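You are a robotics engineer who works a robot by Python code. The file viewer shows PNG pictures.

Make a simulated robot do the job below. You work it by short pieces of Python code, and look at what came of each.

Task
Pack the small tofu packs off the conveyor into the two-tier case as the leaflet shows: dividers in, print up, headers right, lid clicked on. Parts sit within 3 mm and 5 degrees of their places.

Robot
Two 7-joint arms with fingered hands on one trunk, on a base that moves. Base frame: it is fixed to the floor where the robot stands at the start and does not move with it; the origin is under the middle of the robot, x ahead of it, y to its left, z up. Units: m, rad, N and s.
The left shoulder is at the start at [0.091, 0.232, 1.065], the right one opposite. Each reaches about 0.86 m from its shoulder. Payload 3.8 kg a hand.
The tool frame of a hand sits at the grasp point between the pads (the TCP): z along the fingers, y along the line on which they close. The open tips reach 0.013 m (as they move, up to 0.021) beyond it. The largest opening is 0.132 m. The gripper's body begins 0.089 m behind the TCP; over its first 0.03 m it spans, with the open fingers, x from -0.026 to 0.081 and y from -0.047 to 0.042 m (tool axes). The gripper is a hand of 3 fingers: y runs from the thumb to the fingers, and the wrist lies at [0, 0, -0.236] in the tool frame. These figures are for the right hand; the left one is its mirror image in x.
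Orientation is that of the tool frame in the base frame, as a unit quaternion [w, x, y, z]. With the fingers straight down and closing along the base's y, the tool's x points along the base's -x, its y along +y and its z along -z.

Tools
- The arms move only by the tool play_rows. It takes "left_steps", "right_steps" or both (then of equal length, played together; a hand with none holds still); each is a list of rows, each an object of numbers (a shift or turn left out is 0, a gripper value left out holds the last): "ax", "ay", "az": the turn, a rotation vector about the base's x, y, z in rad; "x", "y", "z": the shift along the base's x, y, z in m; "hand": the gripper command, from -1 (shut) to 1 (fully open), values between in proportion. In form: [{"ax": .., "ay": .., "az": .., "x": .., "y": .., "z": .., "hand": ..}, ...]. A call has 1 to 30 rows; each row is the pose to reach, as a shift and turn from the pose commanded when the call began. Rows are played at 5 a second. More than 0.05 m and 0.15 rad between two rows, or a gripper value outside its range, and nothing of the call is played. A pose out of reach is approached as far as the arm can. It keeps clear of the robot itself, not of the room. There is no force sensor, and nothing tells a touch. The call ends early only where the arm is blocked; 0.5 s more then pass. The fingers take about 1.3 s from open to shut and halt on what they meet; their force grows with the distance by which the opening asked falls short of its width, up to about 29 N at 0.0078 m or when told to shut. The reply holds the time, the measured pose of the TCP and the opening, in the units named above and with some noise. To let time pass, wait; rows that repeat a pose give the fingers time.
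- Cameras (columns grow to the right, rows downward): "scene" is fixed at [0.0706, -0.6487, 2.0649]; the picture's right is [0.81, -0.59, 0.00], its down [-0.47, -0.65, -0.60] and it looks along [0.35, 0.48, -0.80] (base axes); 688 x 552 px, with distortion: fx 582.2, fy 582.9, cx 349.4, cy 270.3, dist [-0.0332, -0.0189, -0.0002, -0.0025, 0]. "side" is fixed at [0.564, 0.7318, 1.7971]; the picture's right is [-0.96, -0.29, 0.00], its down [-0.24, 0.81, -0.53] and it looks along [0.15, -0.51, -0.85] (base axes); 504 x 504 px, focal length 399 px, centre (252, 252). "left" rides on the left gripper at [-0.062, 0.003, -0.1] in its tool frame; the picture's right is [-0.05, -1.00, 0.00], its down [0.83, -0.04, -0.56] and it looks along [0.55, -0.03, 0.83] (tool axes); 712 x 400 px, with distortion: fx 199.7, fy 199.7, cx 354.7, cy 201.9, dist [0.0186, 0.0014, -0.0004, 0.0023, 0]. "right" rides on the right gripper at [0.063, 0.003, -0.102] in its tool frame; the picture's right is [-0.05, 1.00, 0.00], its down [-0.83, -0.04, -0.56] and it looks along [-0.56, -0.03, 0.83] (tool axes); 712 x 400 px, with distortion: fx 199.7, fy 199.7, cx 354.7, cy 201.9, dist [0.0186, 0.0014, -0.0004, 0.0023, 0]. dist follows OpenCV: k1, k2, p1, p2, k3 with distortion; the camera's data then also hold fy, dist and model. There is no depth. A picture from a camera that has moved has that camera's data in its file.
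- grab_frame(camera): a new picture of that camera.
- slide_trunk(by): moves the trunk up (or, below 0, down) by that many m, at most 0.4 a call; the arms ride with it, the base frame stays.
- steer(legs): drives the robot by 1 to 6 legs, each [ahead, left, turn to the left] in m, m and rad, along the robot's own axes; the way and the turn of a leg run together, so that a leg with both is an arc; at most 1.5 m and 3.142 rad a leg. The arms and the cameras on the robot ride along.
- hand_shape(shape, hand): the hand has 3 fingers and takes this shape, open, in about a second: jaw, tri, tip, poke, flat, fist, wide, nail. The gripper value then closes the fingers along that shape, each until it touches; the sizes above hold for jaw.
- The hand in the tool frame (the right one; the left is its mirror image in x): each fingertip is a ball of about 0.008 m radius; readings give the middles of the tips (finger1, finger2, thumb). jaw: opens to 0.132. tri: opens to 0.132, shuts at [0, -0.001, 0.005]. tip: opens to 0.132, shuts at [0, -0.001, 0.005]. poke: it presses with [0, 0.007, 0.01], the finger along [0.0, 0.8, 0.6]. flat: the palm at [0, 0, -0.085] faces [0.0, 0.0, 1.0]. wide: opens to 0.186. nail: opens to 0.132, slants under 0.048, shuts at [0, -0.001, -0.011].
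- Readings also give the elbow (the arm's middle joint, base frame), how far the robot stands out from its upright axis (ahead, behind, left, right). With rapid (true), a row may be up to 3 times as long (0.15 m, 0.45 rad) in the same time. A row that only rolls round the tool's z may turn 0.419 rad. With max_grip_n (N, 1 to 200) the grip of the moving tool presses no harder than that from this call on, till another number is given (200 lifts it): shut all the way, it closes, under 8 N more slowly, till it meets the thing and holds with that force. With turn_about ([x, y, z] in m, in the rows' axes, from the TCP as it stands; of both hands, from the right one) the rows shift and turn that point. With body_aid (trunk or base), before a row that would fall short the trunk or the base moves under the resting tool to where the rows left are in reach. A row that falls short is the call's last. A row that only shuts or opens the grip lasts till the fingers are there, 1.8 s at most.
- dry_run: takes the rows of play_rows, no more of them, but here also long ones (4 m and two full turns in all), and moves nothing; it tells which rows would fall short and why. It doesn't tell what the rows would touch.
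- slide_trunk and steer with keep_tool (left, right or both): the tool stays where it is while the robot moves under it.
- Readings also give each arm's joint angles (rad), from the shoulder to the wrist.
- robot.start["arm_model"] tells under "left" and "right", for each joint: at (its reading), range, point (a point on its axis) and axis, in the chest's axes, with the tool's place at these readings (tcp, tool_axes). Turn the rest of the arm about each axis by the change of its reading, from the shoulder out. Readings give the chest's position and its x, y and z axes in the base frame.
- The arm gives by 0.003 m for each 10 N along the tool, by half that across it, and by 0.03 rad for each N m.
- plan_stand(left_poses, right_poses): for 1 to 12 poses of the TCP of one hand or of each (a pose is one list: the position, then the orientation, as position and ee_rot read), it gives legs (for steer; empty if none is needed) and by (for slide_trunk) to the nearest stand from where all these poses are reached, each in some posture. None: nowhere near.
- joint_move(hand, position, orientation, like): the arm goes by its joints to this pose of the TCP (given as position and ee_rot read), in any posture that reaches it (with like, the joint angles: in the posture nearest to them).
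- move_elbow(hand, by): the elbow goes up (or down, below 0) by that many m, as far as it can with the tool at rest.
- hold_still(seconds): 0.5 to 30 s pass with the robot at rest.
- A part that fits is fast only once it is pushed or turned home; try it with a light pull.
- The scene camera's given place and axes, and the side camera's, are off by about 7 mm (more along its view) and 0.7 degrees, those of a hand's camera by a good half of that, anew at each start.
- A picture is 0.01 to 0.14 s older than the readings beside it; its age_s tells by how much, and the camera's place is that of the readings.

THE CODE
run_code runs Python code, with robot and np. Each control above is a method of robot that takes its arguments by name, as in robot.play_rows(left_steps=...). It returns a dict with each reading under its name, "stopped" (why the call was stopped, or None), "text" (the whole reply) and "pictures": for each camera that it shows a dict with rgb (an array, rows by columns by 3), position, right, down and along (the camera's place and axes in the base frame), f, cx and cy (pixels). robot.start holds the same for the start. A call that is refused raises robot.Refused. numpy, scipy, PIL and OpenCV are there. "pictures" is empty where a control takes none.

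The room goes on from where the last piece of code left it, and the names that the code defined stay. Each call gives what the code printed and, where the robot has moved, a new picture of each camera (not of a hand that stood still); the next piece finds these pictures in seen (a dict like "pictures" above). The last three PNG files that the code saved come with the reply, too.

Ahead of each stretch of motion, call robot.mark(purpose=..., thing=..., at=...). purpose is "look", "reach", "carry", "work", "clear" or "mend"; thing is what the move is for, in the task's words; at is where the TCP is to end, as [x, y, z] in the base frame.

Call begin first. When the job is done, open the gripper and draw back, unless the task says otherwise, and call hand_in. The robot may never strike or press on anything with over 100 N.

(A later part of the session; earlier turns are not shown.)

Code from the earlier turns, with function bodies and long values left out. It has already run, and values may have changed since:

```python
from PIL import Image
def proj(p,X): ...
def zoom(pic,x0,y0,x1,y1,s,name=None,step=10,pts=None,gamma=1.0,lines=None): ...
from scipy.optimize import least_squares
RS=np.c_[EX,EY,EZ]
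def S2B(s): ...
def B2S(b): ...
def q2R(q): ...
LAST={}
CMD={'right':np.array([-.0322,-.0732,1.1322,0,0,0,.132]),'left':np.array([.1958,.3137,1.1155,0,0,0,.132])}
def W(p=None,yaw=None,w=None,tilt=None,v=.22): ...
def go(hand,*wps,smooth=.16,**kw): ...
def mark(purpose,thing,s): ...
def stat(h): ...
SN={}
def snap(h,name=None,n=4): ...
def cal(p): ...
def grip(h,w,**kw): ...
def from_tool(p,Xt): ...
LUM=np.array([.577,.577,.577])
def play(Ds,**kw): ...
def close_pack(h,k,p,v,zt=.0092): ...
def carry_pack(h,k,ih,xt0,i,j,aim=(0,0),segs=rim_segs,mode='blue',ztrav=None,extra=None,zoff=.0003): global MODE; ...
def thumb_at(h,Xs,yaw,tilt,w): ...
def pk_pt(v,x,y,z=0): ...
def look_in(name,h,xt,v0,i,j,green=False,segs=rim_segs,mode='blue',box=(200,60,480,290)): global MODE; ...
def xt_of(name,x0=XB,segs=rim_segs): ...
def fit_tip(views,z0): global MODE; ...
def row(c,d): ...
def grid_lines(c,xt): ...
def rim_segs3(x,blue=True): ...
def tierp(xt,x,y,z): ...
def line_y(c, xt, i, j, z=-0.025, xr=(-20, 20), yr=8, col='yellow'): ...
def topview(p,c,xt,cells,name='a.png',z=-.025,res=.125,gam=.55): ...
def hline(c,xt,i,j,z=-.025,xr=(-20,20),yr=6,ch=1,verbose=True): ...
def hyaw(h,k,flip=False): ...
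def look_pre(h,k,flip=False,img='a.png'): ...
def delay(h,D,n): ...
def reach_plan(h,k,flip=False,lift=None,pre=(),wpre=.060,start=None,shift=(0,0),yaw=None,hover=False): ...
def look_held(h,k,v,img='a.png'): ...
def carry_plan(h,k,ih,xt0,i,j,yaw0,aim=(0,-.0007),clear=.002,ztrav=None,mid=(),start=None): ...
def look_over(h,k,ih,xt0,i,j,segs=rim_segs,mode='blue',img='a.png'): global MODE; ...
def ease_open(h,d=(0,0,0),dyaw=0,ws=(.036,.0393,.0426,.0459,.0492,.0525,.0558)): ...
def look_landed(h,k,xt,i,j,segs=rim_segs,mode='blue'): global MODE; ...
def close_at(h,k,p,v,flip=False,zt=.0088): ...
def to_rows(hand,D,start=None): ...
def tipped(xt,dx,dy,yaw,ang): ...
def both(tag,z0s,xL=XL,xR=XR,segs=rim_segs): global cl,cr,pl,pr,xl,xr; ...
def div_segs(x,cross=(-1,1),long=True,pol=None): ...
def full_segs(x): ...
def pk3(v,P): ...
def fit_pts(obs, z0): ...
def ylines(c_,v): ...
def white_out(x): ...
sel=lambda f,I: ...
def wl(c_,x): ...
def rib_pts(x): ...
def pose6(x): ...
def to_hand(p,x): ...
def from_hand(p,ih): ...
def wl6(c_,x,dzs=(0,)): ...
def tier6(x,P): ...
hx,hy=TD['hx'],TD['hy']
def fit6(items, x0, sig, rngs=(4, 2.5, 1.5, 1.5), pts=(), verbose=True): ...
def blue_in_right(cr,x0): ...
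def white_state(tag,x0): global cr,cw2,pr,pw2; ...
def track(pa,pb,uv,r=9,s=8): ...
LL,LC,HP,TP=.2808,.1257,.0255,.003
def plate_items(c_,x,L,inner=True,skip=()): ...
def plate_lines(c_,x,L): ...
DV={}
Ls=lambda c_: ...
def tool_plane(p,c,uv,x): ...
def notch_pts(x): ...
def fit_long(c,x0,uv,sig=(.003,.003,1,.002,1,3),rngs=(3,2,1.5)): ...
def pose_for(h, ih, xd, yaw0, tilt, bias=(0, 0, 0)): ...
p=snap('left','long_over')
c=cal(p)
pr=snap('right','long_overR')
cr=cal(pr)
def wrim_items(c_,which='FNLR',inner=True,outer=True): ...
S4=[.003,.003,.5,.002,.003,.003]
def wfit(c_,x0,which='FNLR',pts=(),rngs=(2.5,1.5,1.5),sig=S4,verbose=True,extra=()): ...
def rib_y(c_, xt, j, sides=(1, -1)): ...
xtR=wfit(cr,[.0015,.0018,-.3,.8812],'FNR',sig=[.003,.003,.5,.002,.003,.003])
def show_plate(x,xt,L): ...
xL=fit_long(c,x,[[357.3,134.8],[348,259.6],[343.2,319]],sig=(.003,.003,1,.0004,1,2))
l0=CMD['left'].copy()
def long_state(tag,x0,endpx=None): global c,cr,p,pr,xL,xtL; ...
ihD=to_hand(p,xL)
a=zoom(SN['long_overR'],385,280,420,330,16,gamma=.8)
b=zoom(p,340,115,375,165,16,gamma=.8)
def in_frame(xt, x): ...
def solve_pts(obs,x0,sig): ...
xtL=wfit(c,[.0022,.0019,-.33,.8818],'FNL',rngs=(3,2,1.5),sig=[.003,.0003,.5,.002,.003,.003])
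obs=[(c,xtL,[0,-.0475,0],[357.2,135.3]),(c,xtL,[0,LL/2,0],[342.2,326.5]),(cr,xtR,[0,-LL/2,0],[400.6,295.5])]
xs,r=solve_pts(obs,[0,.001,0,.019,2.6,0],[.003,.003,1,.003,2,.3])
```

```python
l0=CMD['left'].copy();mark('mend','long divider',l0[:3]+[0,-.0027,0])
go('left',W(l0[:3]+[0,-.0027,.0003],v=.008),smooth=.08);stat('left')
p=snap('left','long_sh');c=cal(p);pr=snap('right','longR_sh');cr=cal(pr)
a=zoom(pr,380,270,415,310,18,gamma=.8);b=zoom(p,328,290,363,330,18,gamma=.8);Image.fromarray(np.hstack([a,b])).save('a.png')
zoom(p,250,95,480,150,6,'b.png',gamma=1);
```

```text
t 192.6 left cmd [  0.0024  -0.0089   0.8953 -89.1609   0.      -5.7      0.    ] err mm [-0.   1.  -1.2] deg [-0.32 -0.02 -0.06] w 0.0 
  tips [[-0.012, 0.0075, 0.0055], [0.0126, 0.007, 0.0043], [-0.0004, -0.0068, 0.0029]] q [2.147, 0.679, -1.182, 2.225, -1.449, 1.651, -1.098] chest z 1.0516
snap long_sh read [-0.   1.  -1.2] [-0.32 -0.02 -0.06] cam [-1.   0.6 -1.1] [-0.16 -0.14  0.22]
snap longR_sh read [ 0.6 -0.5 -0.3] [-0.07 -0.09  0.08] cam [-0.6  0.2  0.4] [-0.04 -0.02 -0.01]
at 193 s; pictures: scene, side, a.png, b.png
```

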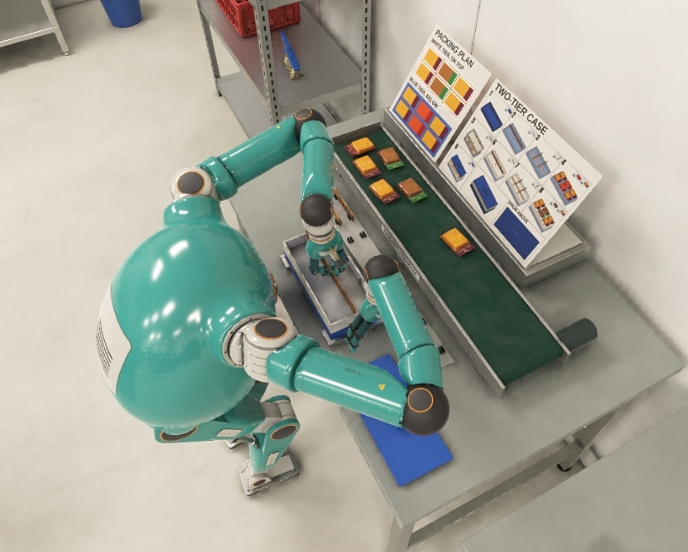

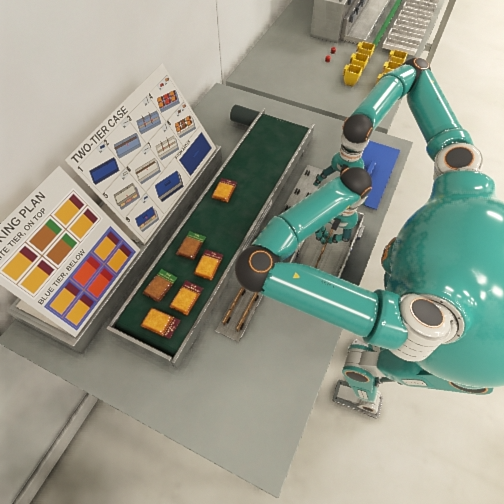

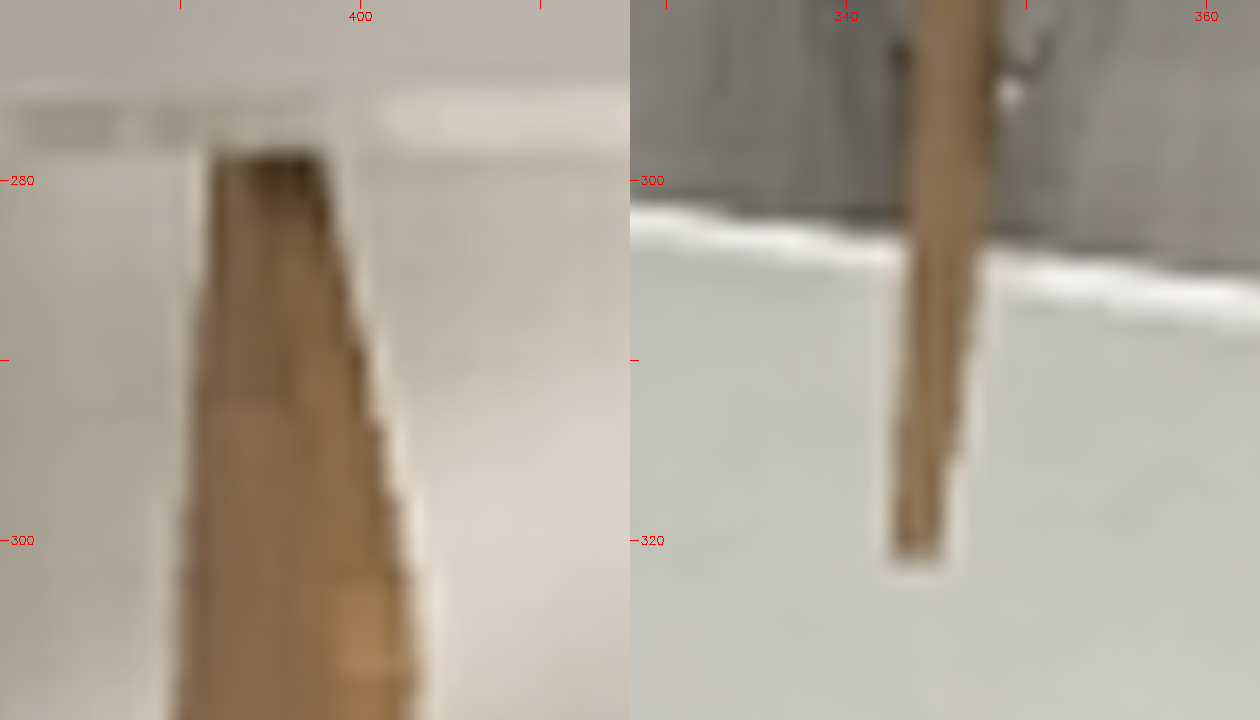

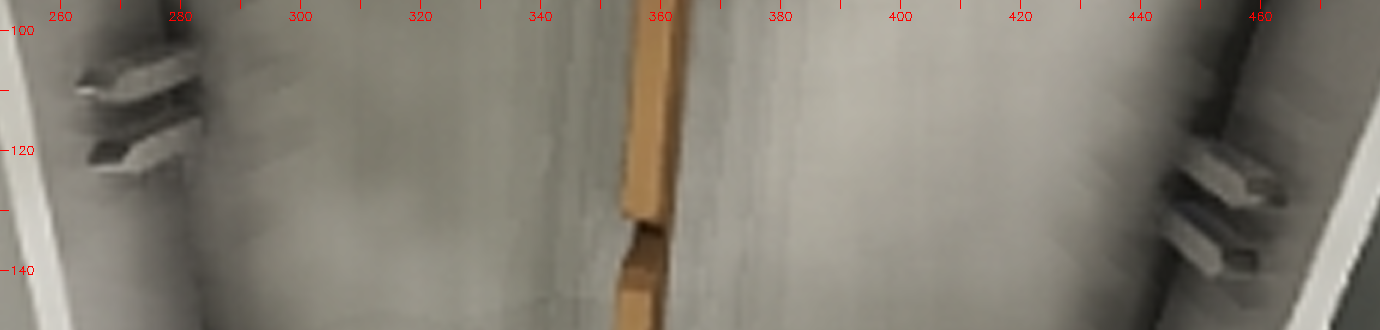

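```python
l0=CMD['left'].copy();mark('carry','long divider',[l0[0],l0[1],.8675])
go('left',W([l0[0],l0[1],.888],tilt=(-.8,-5.7),v=.015),W([l0[0],l0[1]+.0003,.8675],v=.025),smooth=.08);stat('left')
p=snap('left','long_down');c=cal(p);pr=snap('right','longR_down');cr=cal(pr)
xtL=wfit(c,[.0024,.0016,-.3,.8815],'FNL',rngs=(3,2,1.5));print(xtL)
xn=in_frame(xtL,[0,0,0,-.0083,0,0]);zoom(p,200,0,520,350,3.3,'a.png',gamma=1.1,lines=plate_lines(c,xn,LL)+wl6(c,xtL),pts=proj(c,S2B(notch_pts(xn))))
xn=in_frame(xtR,[0,0,0,-.0083,0,0]);zoom(pr,320,260,470,400,7,'b.png',gamma=1,lines=plate_lines(cr,xn,LL)+wl6(cr,xtR),pts=proj(cr,S2B(notch_pts(xn))));
```

```text
t 194.5 left cmd [  0.0024  -0.0086   0.8675 -89.1609  -0.8     -5.7      0.    ] err mm [-0.4 -1.3  0.4] deg [0.05 0.19 0.12] w 0.0 
  tips [[-0.012, 0.0075, 0.0055], [0.0126, 0.007, 0.0043], [-0.0004, -0.0068, 0.0029]] q [2.096, 0.67, -1.225, 2.241, -1.525, 1.623, -1.091] chest z 1.0516
snap long_down read [-0.4 -1.3  0.4] [0.05 0.19 0.12] cam [-1.1 -0.5  0.9] [0.11 0.06 0.19]
snap longR_down read [ 0.6 -0.6 -0.2] [-0.07 -0.09  0.08] cam [-0.6  0.1  0.4] [-0.04 -0.02 -0.01]
  segs [(0, 12, 0.07), (1, 12, -0.07), (2, 11, 0.28), (3, 19, -0.14), (4, 34, -0.07), (5, 34, 0.07)]
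[ 0.0021 -0.0013 -0.2682  0.8816]
at 195 s; pictures: scene, left, side, a.png, b.png
```

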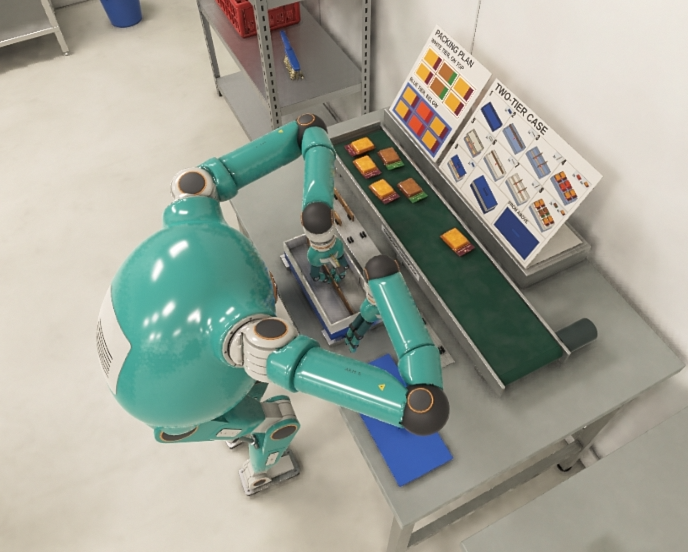

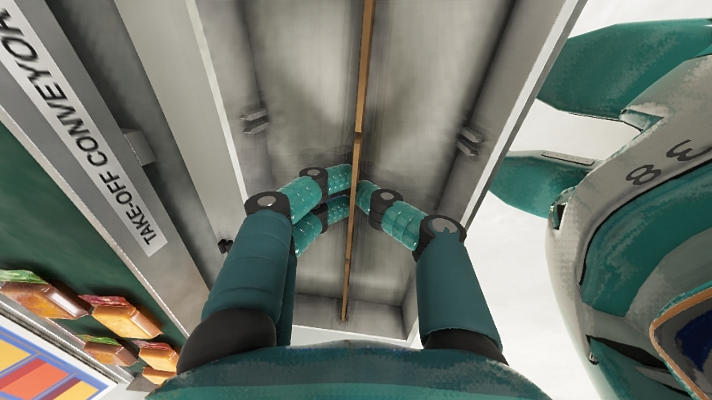

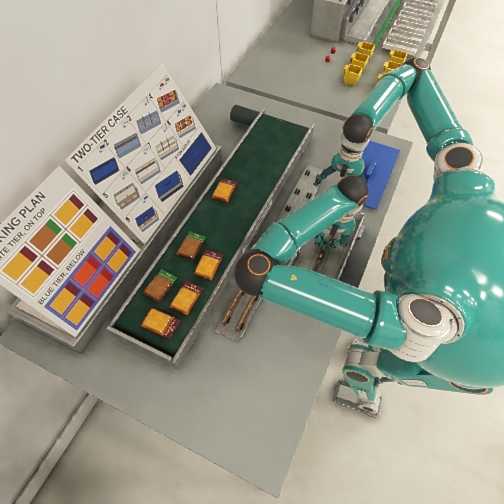

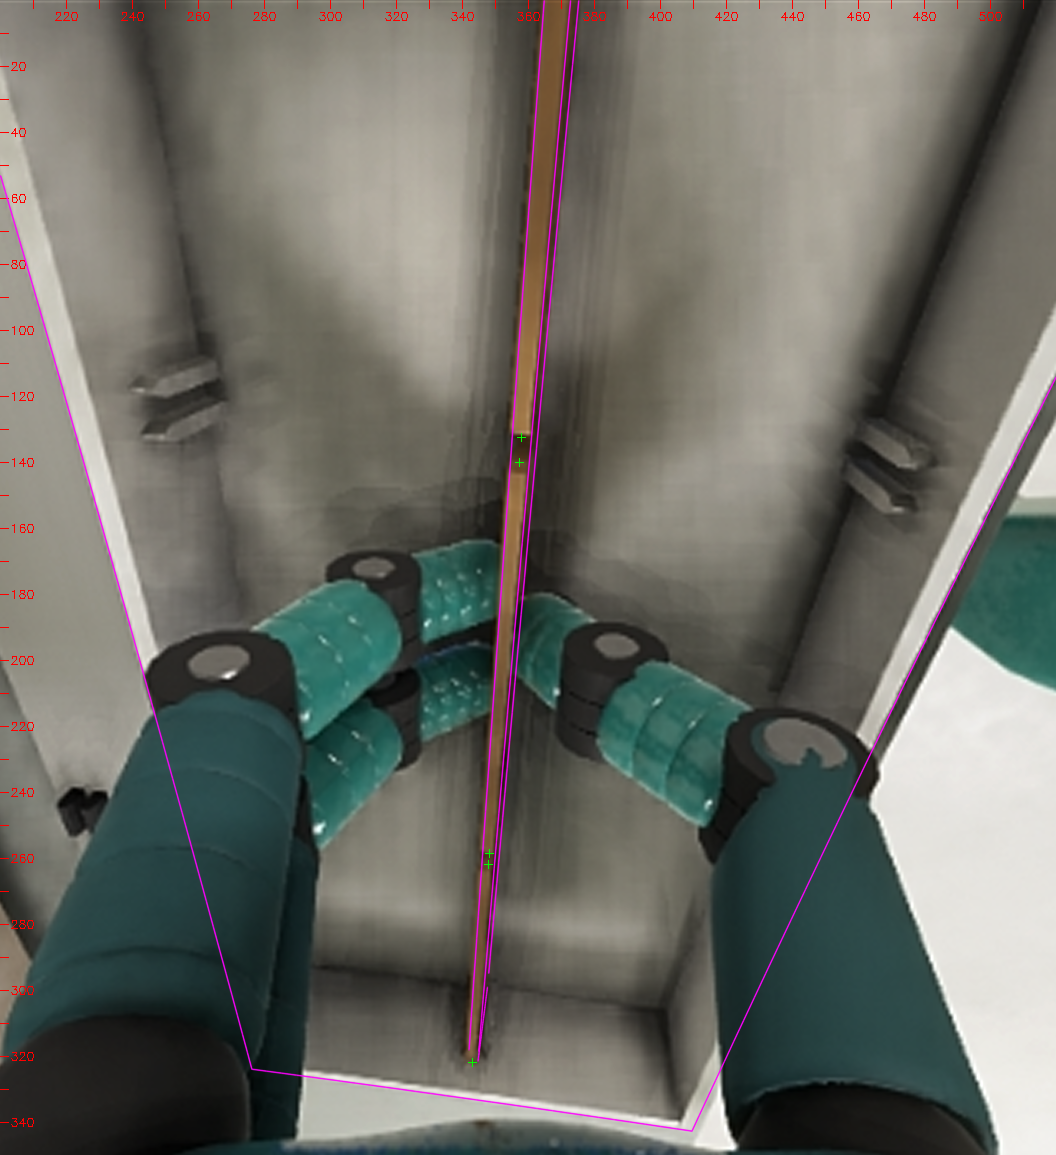

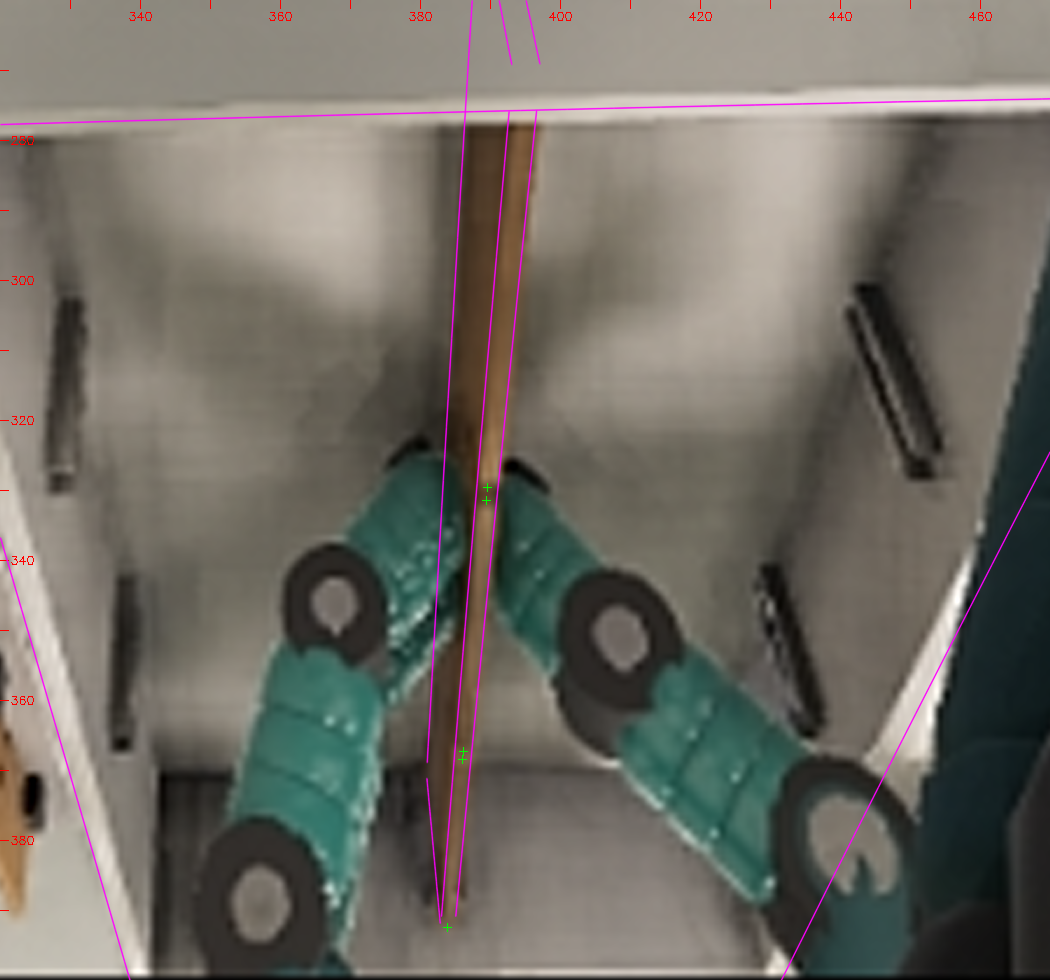

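```python
l0=CMD['left'].copy();mark('clear','long divider',[l0[0],l0[1],.905])
grip('left',.018)
g=np.array([.1237-.0001,.2465-.026,.8297]);mark('reach','cross divider',g)
go('left',W([l0[0],l0[1],.903],v=.1),W([.06,.11,.915],yaw=-90.3,tilt=(0,-5.7)),W([g[0],g[1]-.004,.885],v=.2),W([g[0],g[1],.86],v=.1),W(g,v=.07));stat('left')
p=snap('left','c1_pre');c=cal(p)
x=fit6(plate_items(c,DV['near'],LC,inner=False,skip=('bottom',)),np.r_[DV['near'][:4],0,0],[.003,.003,1,.0002,.02,.3],rngs=(4,2,1.5));print(x)
print('tips rel. plate',((from_tool(p,LAST['left_fingertips'])-pose6(x)[0])@pose6(x)[1]*1000).round(1))
def end_pts(x,L): return tier6(x,[[0,-L/2,0],[0,-L/2,-HP],[0,L/2,0]])
zoom(p,290,90,430,310,5,'a.png',gamma=.8,lines=plate_lines(c,x,LC),pts=proj(c,S2B(end_pts(x,LC))));
```

```text
t 198.9 left cmd [  0.1236   0.2205   0.8297 -90.3      0.      -5.7      0.018 ] err mm [ 0.5 -0.8 -1.3] deg [-0.14  0.08  0.04] w 0.0193 
  tips [[-0.0114, 0.0174, 0.0046], [0.012, 0.0175, 0.0044], [0.0, -0.0175, 0.0038]] q [1.719, 1.4, -1.115, 2.201, -1.604, 1.499, -1.923] chest z 1.0501
snap c1_pre read [ 0.5 -0.8 -1.3] [-0.14  0.08  0.04] cam [-1.3 -1.2 -0.7] [-0.08 -0.01  0.22]
  segs [(0, 40, -0.05), (1, 40, 0.05), (2, 40, -0.03)]
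[ 0.1242  0.2449 -0.4095  0.831   0.0002 -0.6006]
tips rel. plate [[ 16.9 -36.8  -5.3]
 [ 16.9 -13.4  -5.1]
 [-17.9 -25.5  -7.6]]
at 199 s; pictures: scene, left, side, a.png
```

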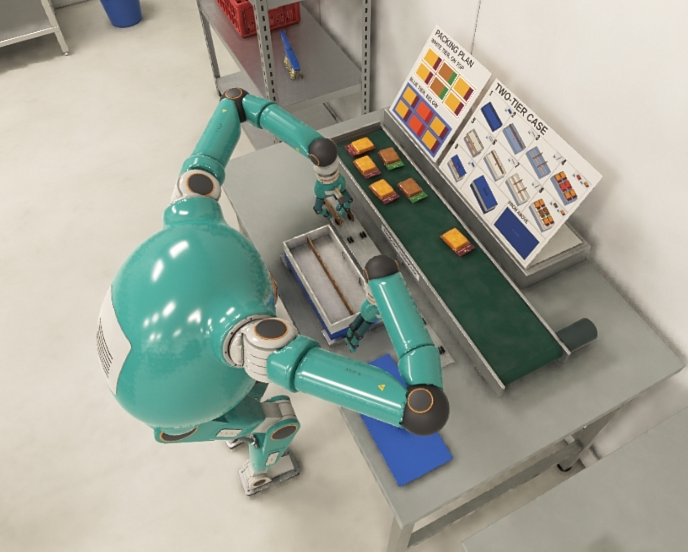

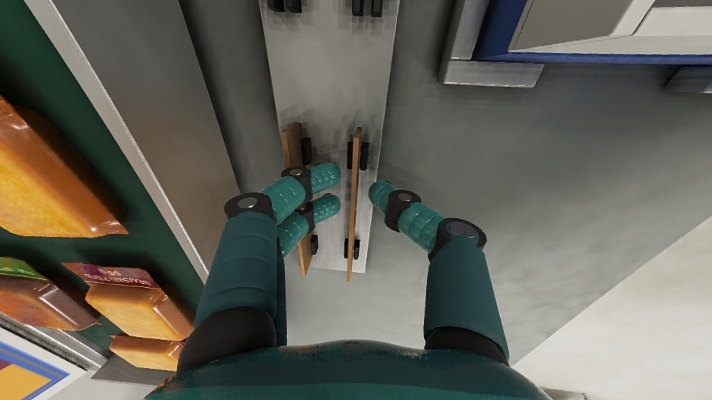

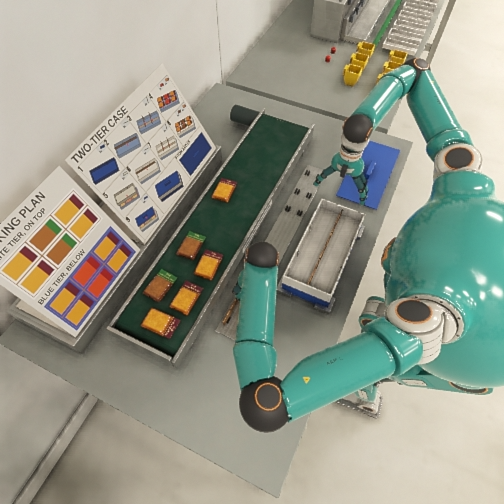

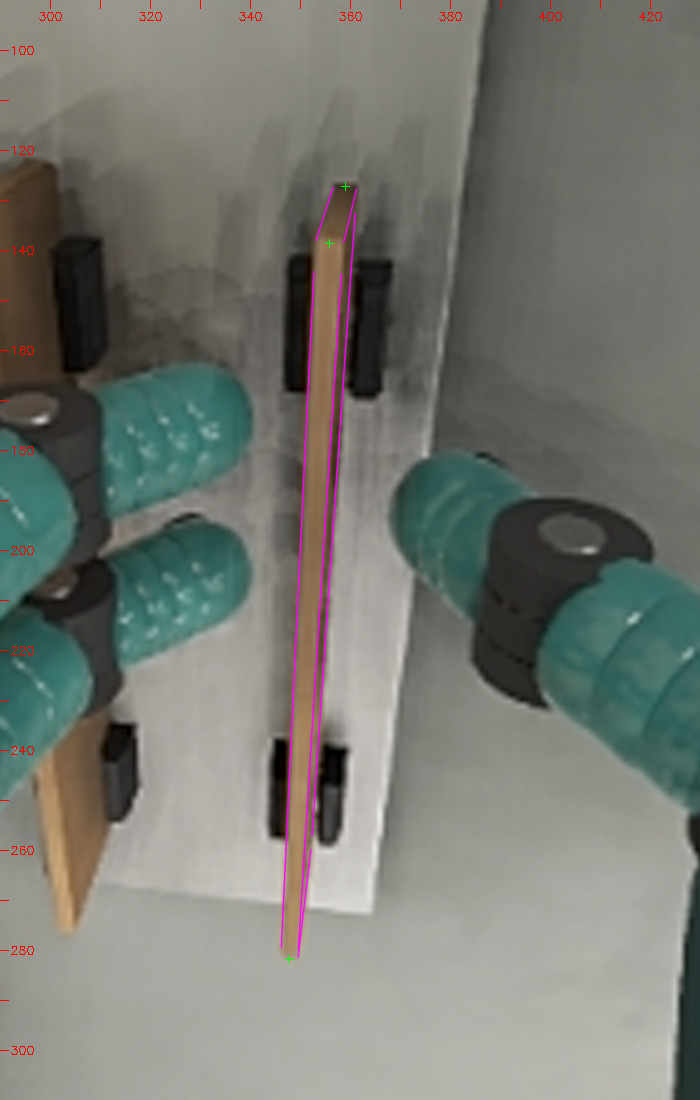

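```python
D=CMD['left'].copy();D[:3]+=[.0004,0,-.001];E=D.copy();E[6]=0;play({'left':np.array([D,E])});stat('left')
p=snap('left','c1_held');c=cal(p)
x=fit6(plate_items(c,x,LC,inner=False,skip=('bottom',)),x,[.002,.002,1,.0003,.1,1],rngs=(3,2,1.5));print(x);ihD=to_hand(p,x)
pr=snap('right','white_R2');cr=cal(pr);xtR2=wfit(cr,[.002,.001,-.27,.8813],'FNR');print('tier R',xtR2,'before',xtR)
XWL=np.array([.0022,.0016+xtR2[1]-xtR[1],-.28,.8815]);print(XWL)
def cross_hover(j,tilt=(5.7,0),yaw0=0,up=.004):
    q=tierp(XWL,0,j*47.5,0);return pose_for('left',ihD,[q[0],q[1],XWL[2]+90+yaw0,XWL[3]+up+HP],yaw0,tilt,bias=(-.0004,-.0004,0))
tp,yw=cross_hover(-1);print(tp,yw)
l0=CMD['left'].copy();mark('carry','cross divider',tp-[0,0,.0378])
go('left',W(l0[:3]+[0,0,.03],v=.07),W([.115,.19,.918],v=.14),W([tp[0]+.004,tp[1]+.012,.924],yaw=yw,tilt=(5.7,0),v=.2),W(tp+[0,0,.008],v=.07),W(tp,v=.04));stat('left')
p=snap('left','c1_over');c=cal(p);pr=snap('right','c1_overR');cr=cal(pr)
x=from_hand(p,ihD);print(x)
zoom(p,150,60,560,330,3,'a.png',gamma=1.1,lines=plate_lines(c,x,LC)+wl6(c,XWL),pts=proj(c,S2B(end_pts(x,LC))));zoom(pr,290,260,490,400,6,'b.png',gamma=1,lines=plate_lines(cr,x,LC)+wl6(cr,xtR2));
```

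```text
t 200.4 left cmd [  0.124    0.2205   0.8287 -90.3      0.      -5.7      0.    ] err mm [-0.2 -0.6 -1.4] deg [-0.06  0.01  0.2 ] w 0.0008 
  tips [[-0.0119, 0.0064, 0.0055], [0.0121, 0.0073, 0.004], [-0.0001, -0.0075, 0.0035]] q [1.717, 1.4, -1.115, 2.203, -1.606, 1.497, -1.923] chest z 1.0501
snap c1_held read [-0.2 -0.6 -1.4] [-0.06  0.01  0.2 ] cam [-2.1 -0.9 -0.1] [-0.07  0.01  0.21]
  segs [(0, 27, 0.13), (1, 40, -0.04), (2, 40, 0.01)]
[ 0.1223  0.2473 -0.2282  0.831   0.0013 -3.0779]
snap white_R2 read [ 0.7 -0.6 -0.3] [-0.07 -0.09  0.08] cam [-0.6  0.1  0.3] [-0.04 -0.01 -0.01]
  segs [(0, 20, 0.0), (1, 28, 0.0), (2, 16, 0.05), (3, 25, -0.06), (4, 35, 0.15), (5, 36, -0.15)]
tier R [ 0.002   0.0004 -0.2262  0.8812] before [ 0.002   0.0023 -0.2383  0.8813]
[ 0.0022 -0.0003 -0.28    0.8815]
[ 0.0299 -0.0469  0.9079] -0.14490811923604952
t 204.9 left cmd [ 0.0299 -0.0469  0.9079 -0.1449  5.7     0.      0.    ] err mm [-1.3 -0.6  0.4] deg [-0.15 -0.38  0.06] w 0.0017 
  tips [[-0.0119, 0.0064, 0.0055], [0.0117, 0.0061, 0.0035], [-0.0003, -0.0066, 0.0025]] q [2.306, 0.569, -1.297, 1.899, -1.283, 1.648, 0.267] chest z 1.0453
snap c1_over read [-1.3 -0.6  0.4] [-0.15 -0.38  0.06] cam [-1.5 -0.6  0.5] [-0.04 -0.26  0.06]
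snap c1_overR read [ 0.6 -0.6 -0.3] [-0.07 -0.09  0.08] cam [-0.7  0.1  0.4] [-0.03 -0.01 -0.01]
[ 0.001  -0.048  89.7954  0.9113  2.9871 -0.2666]
at 205 s; pictures: scene, left, side, a.png, b.png
```

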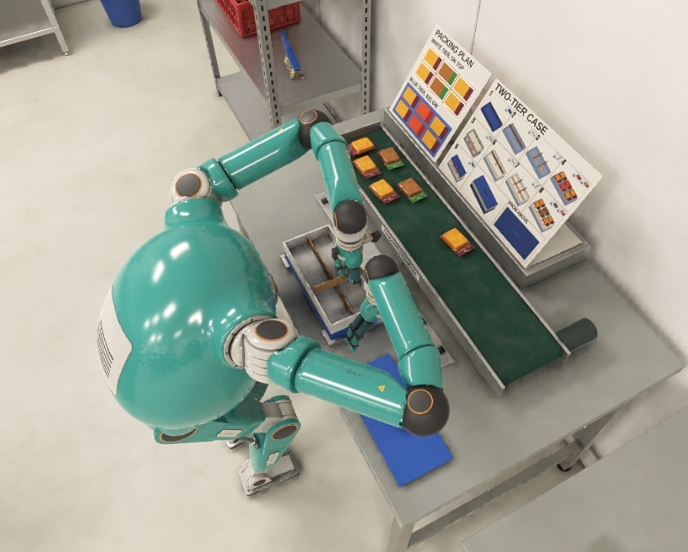

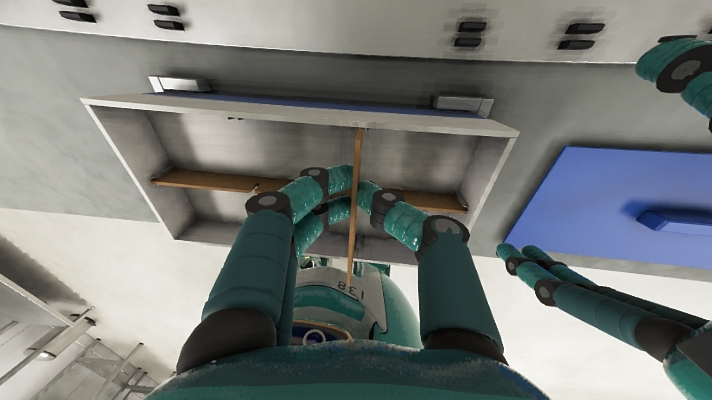

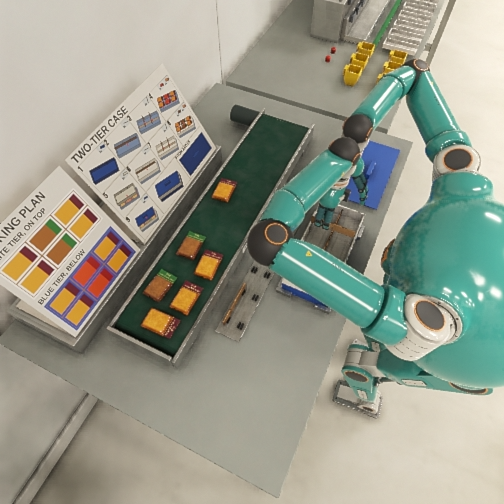

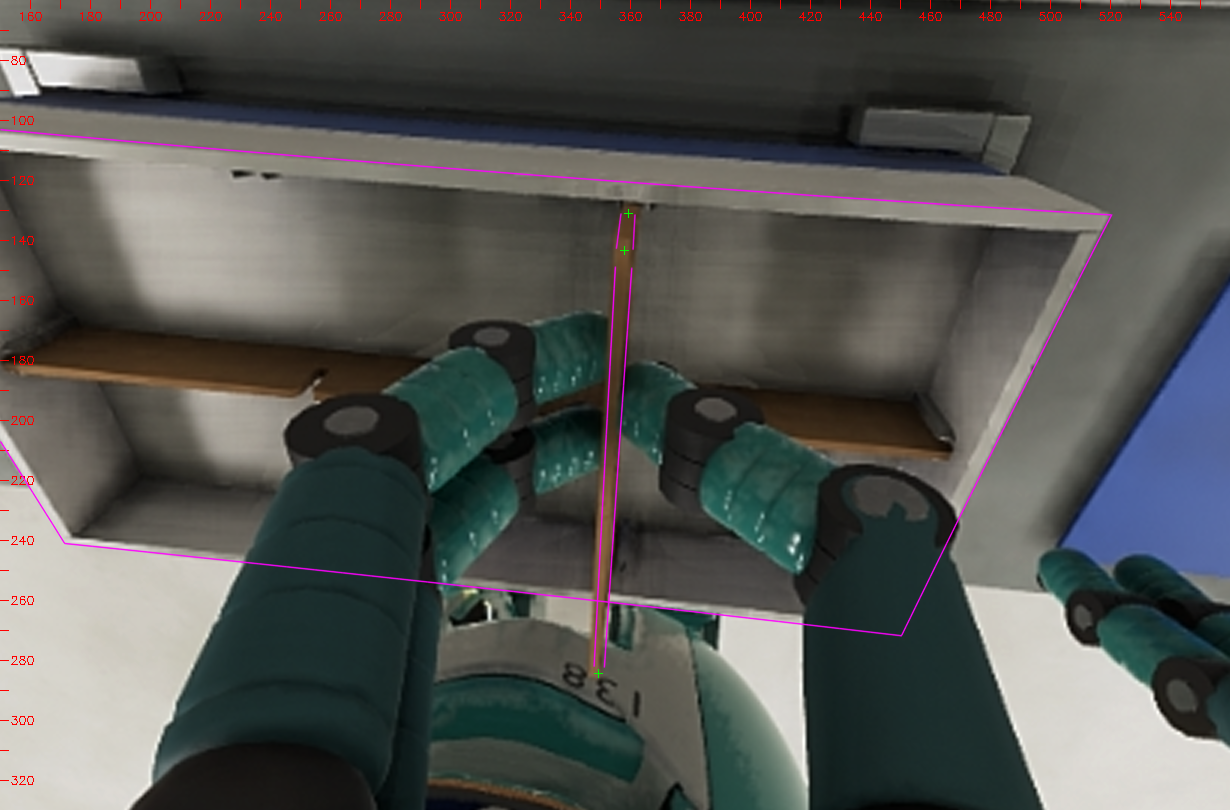

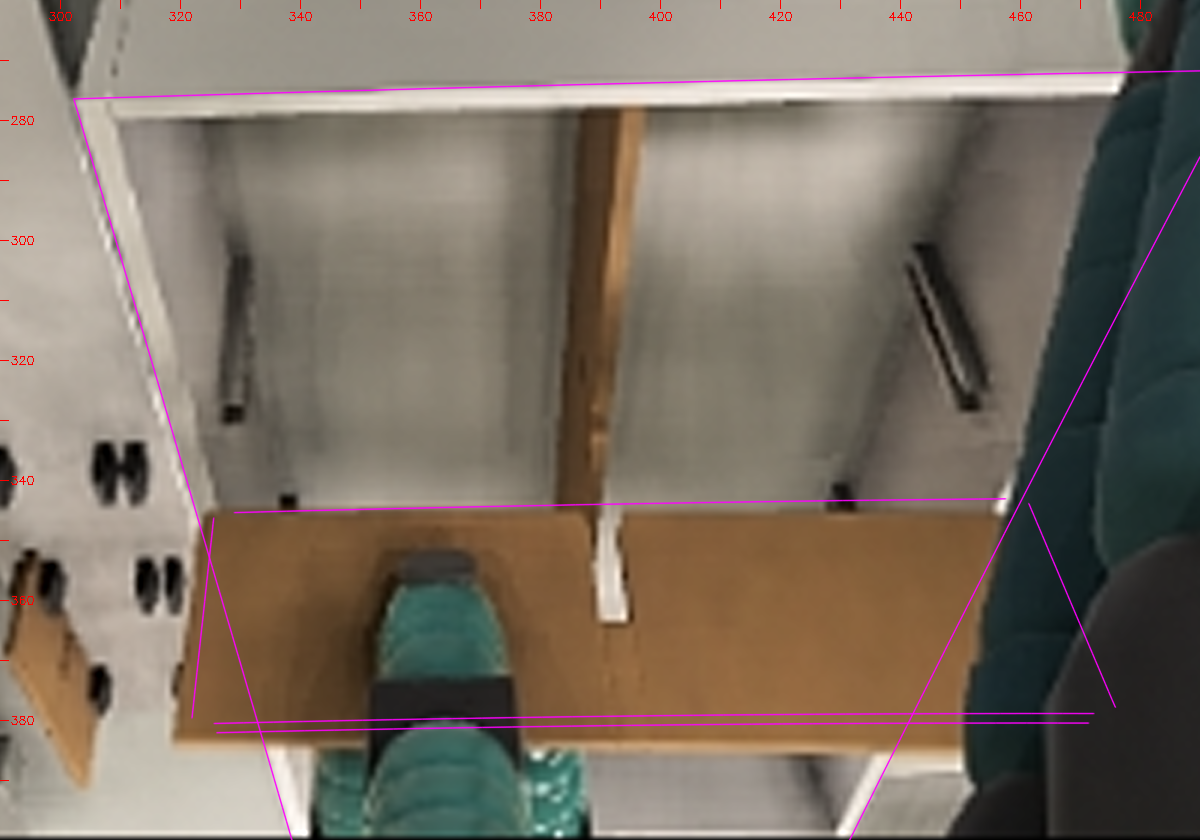

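```python
def wrim_items2(c_):
    it=wrim_items(c_,'RL')+wrim_items(c_,'N',outer=False)+[(c_,[hx-.004,hy-.004,0],[hx-.004,-hy+.004,0],-LUM)];return it
def wfit2(c_,x0,verbose=True): return fit6(wrim_items2(c_),np.r_[x0[:4],0,0],S4,rngs=(2.5,1.5,1.5),verbose=verbose)[:4]
xtL=wfit2(c,XWL);print('tier L',xtL)
def retier(c_,xt,xref):
    # the same camera, moved so that the tier it sees at xt lies at xref
    t,Rm=pose6(xt);t2,R2=pose6(xref);Q=RS@R2@Rm.T@RS.T;d=dict(c_)
    d['position']=S2B(R2@Rm.T@(B2S(c_['position'])-t)+t2)
    for k in('right','down','along'):d[k]=Q@c_[k]
    return d
T0=np.zeros(4)
cLt=retier(c,xtL,T0);cRt=retier(cr,xtR2,T0)
a=zoom(p,340,115,380,155,14,gamma=.8);b=zoom(p,330,255,370,295,14,gamma=.8);Image.fromarray(np.hstack([a,b])).save('a.png')
x0=np.array([.001,-.0475,90,.031,1.5,1.0]);itR=plate_items(cRt,x0,LC,inner=False);print([(np.round(i[1]*1000).tolist(),np.round(i[2]*1000).tolist()) for i in itR])
xc=fit6(plate_items(cLt,x0,LC,inner=False)+itR,x0,[.003,.003,1,.003,3,2],rngs=(4,2.5,1.5,1.5));print(xc);show_plate(xc,T0,LC)
a=zoom(p,320,115,400,295,5,gamma=.9,lines=plate_lines(cLt,xc,LC),pts=proj(cLt,S2B(np.vstack([end_pts(xc,LC),[[s*.0625,-.0475+d,-.010] for s in(-1,1) for d in(-.0036,.0036)]]))));b=zoom(pr,305,280,485,400,5,gamma=1,lines=plate_lines(cRt,xc,LC),pts=proj(cRt,S2B(tier6(xc,[[0,s*.0019,-.0128] for s in(-1,1)]))))
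Image.fromarray(np.hstack([a,np.vstack([b,np.zeros((300,900,3),np.uint8)])])).save('b.png')
```

```text
segs [(0, 24, 0.07), (1, 24, -0.04), (2, 38, 0.05), (3, 40, -0.0), (4, 15, -0.21), (5, 36, -0.0)]
tier L [ 0.0022 -0.0002 -0.1145  0.8814]
[([-2.0, -60.0, -26.0], [-2.0, 60.0, -26.0]), ([2.0, -60.0, 0.0], [2.0, 60.0, 0.0]), ([-2.0, -63.0, -25.0], [-2.0, -63.0, -1.0]), ([-2.0, 63.0, -25.0], [-2.0, 63.0, -1.0])]
  segs [(0, 30, 0.09), (1, 28, 0.09), (2, 17, -0.1), (3, 40, -0.0), (4, 37, -0.0), (6, 40, -0.0)]
[ 0.0017 -0.047  89.4688  0.0309  0.3454  0.602 ]
   ends (right top, right bottom, left top, left bottom), mm in the tier: [[64.5, -47.6, 30.2], [64.3, -47.4, 4.7], [-61.1, -46.4, 31.6], [-61.4, -46.3, 6.1]] tilt [0.35 0.6 ]
at 205 s; pictures: a.png, b.png
```

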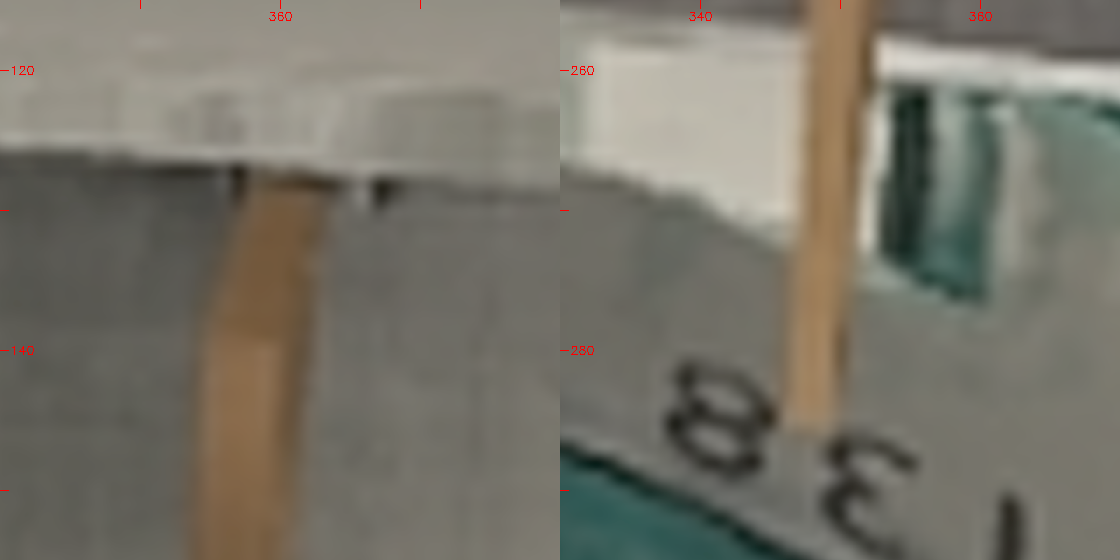

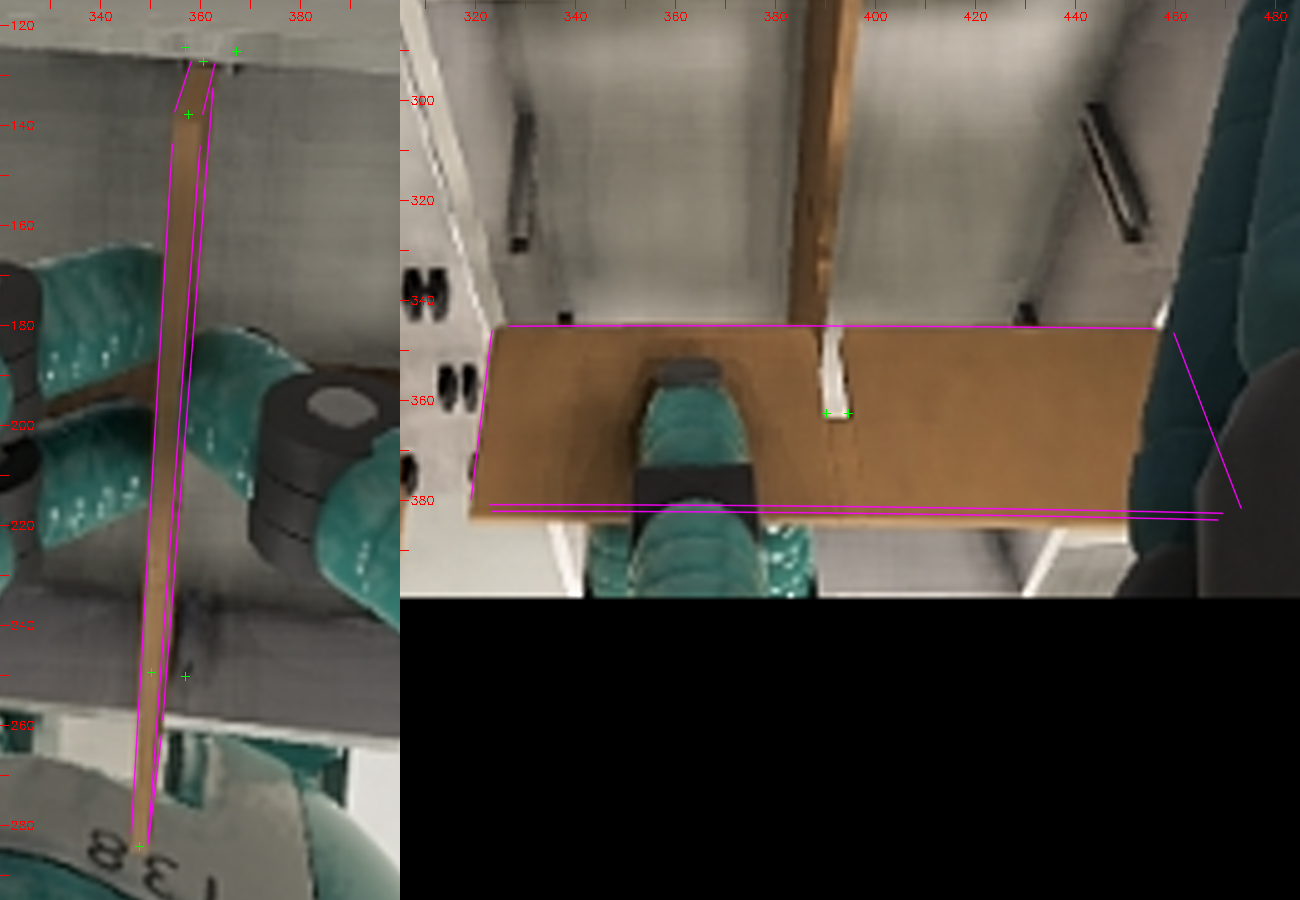

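```python
l0=CMD['left'].copy()
go('left',W(l0[:3]+[-.0017,-.0003,-.001],yaw=l0[3]+.5,tilt=(5.5,-.5),v=.008),W(l0[:3]+[-.0017,-.0003,-.0105],v=.02),smooth=.08);stat('left')
def cross_state(tag,x0,j):
    global p,c,pr,cr,xtL,cLt,cRt
    p=snap('left',tag);c=cal(p);pr=snap('right',tag+'R');cr=cal(pr)
    xtL=wfit2(c,XWL,False);xr_=wfit(cr,xtR2,'FNR',verbose=False);print('tier',xtL,xr_)
    cLt=retier(c,xtL,T0);cRt=retier(cr,xr_,T0);x0=np.array(x0,float)
    itR=[i for i in plate_items(cRt,x0,LC,inner=False) if i[1][2]>-.02 or abs(i[1][1]-i[2][1])<.01 or x0[3]>.012]
    xc=fit6(plate_items(cLt,x0,LC,inner=False)+itR,x0,[.002,.002,1,.002,2,1.5],rngs=(3,2,1.5));print(xc);show_plate(xc,T0,LC)
    a=zoom(p,320,115,400,295,5,gamma=.9,lines=plate_lines(cLt,xc,LC),pts=proj(cLt,S2B(np.vstack([end_pts(xc,LC),[[s*.0625,j*.0475+d,-.010] for s in(-1,1) for d in(-.0036,.0036)]]))));b=zoom(pr,305,280,485,400,5,gamma=1,lines=plate_lines(cRt,xc,LC),pts=proj(cRt,S2B(tier6(xc,[[0,s*.0019,-.0128] for s in(-1,1)]))))
    Image.fromarray(np.hstack([a,np.vstack([b,np.zeros((300,900,3),np.uint8)])])).save('b.png');return xc
xc=cross_state('c1_enter',[0,-.0475,90,.0205,0,0],-1)
```

```text
t 206.2 left cmd [ 0.0282 -0.0472  0.8974  0.3551  5.5    -0.5     0.    ] err mm [-0.3 -0.3 -0.5] deg [ 0.15  0.28 -0.07] w 0.0017 
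  tips [[-0.0119, 0.0064, 0.0055], [0.0117, 0.0061, 0.0035], [-0.0003, -0.0066, 0.0025]] q [2.288, 0.564, -1.309, 1.913, -1.302, 1.632, 0.284] chest z 1.0453
snap c1_enter read [-0.3 -0.3 -0.5] [ 0.15  0.28 -0.07] cam [-0.5  0.6  1.9] [ 0.12  0.27 -0.04]
snap c1_enterR read [ 0.6 -0.5 -0.3] [-0.07 -0.09  0.08] cam [-0.7  0.2  0.4] [-0.04 -0.02 -0.02]
tier [ 0.0033  0.     -0.1748  0.8821] [ 0.0019  0.0006 -0.2088  0.8811]
  segs [(0, 30, 0.05), (1, 28, -0.01), (2, 13, 0.11), (3, 35, -0.02), (4, 38, -0.0), (6, 40, 0.01)]
[-0.0003 -0.0468 89.8249  0.0202  0.4658  0.6719]
   ends (right top, right bottom, left top, left bottom), mm in the tier: [[62.5, -47.0, 19.4], [62.2, -46.8, -6.1], [-63.2, -46.6, 20.9], [-63.5, -46.4, -4.6]] tilt [0.47 0.67]
at 206 s; pictures: scene, left, side, b.png
```

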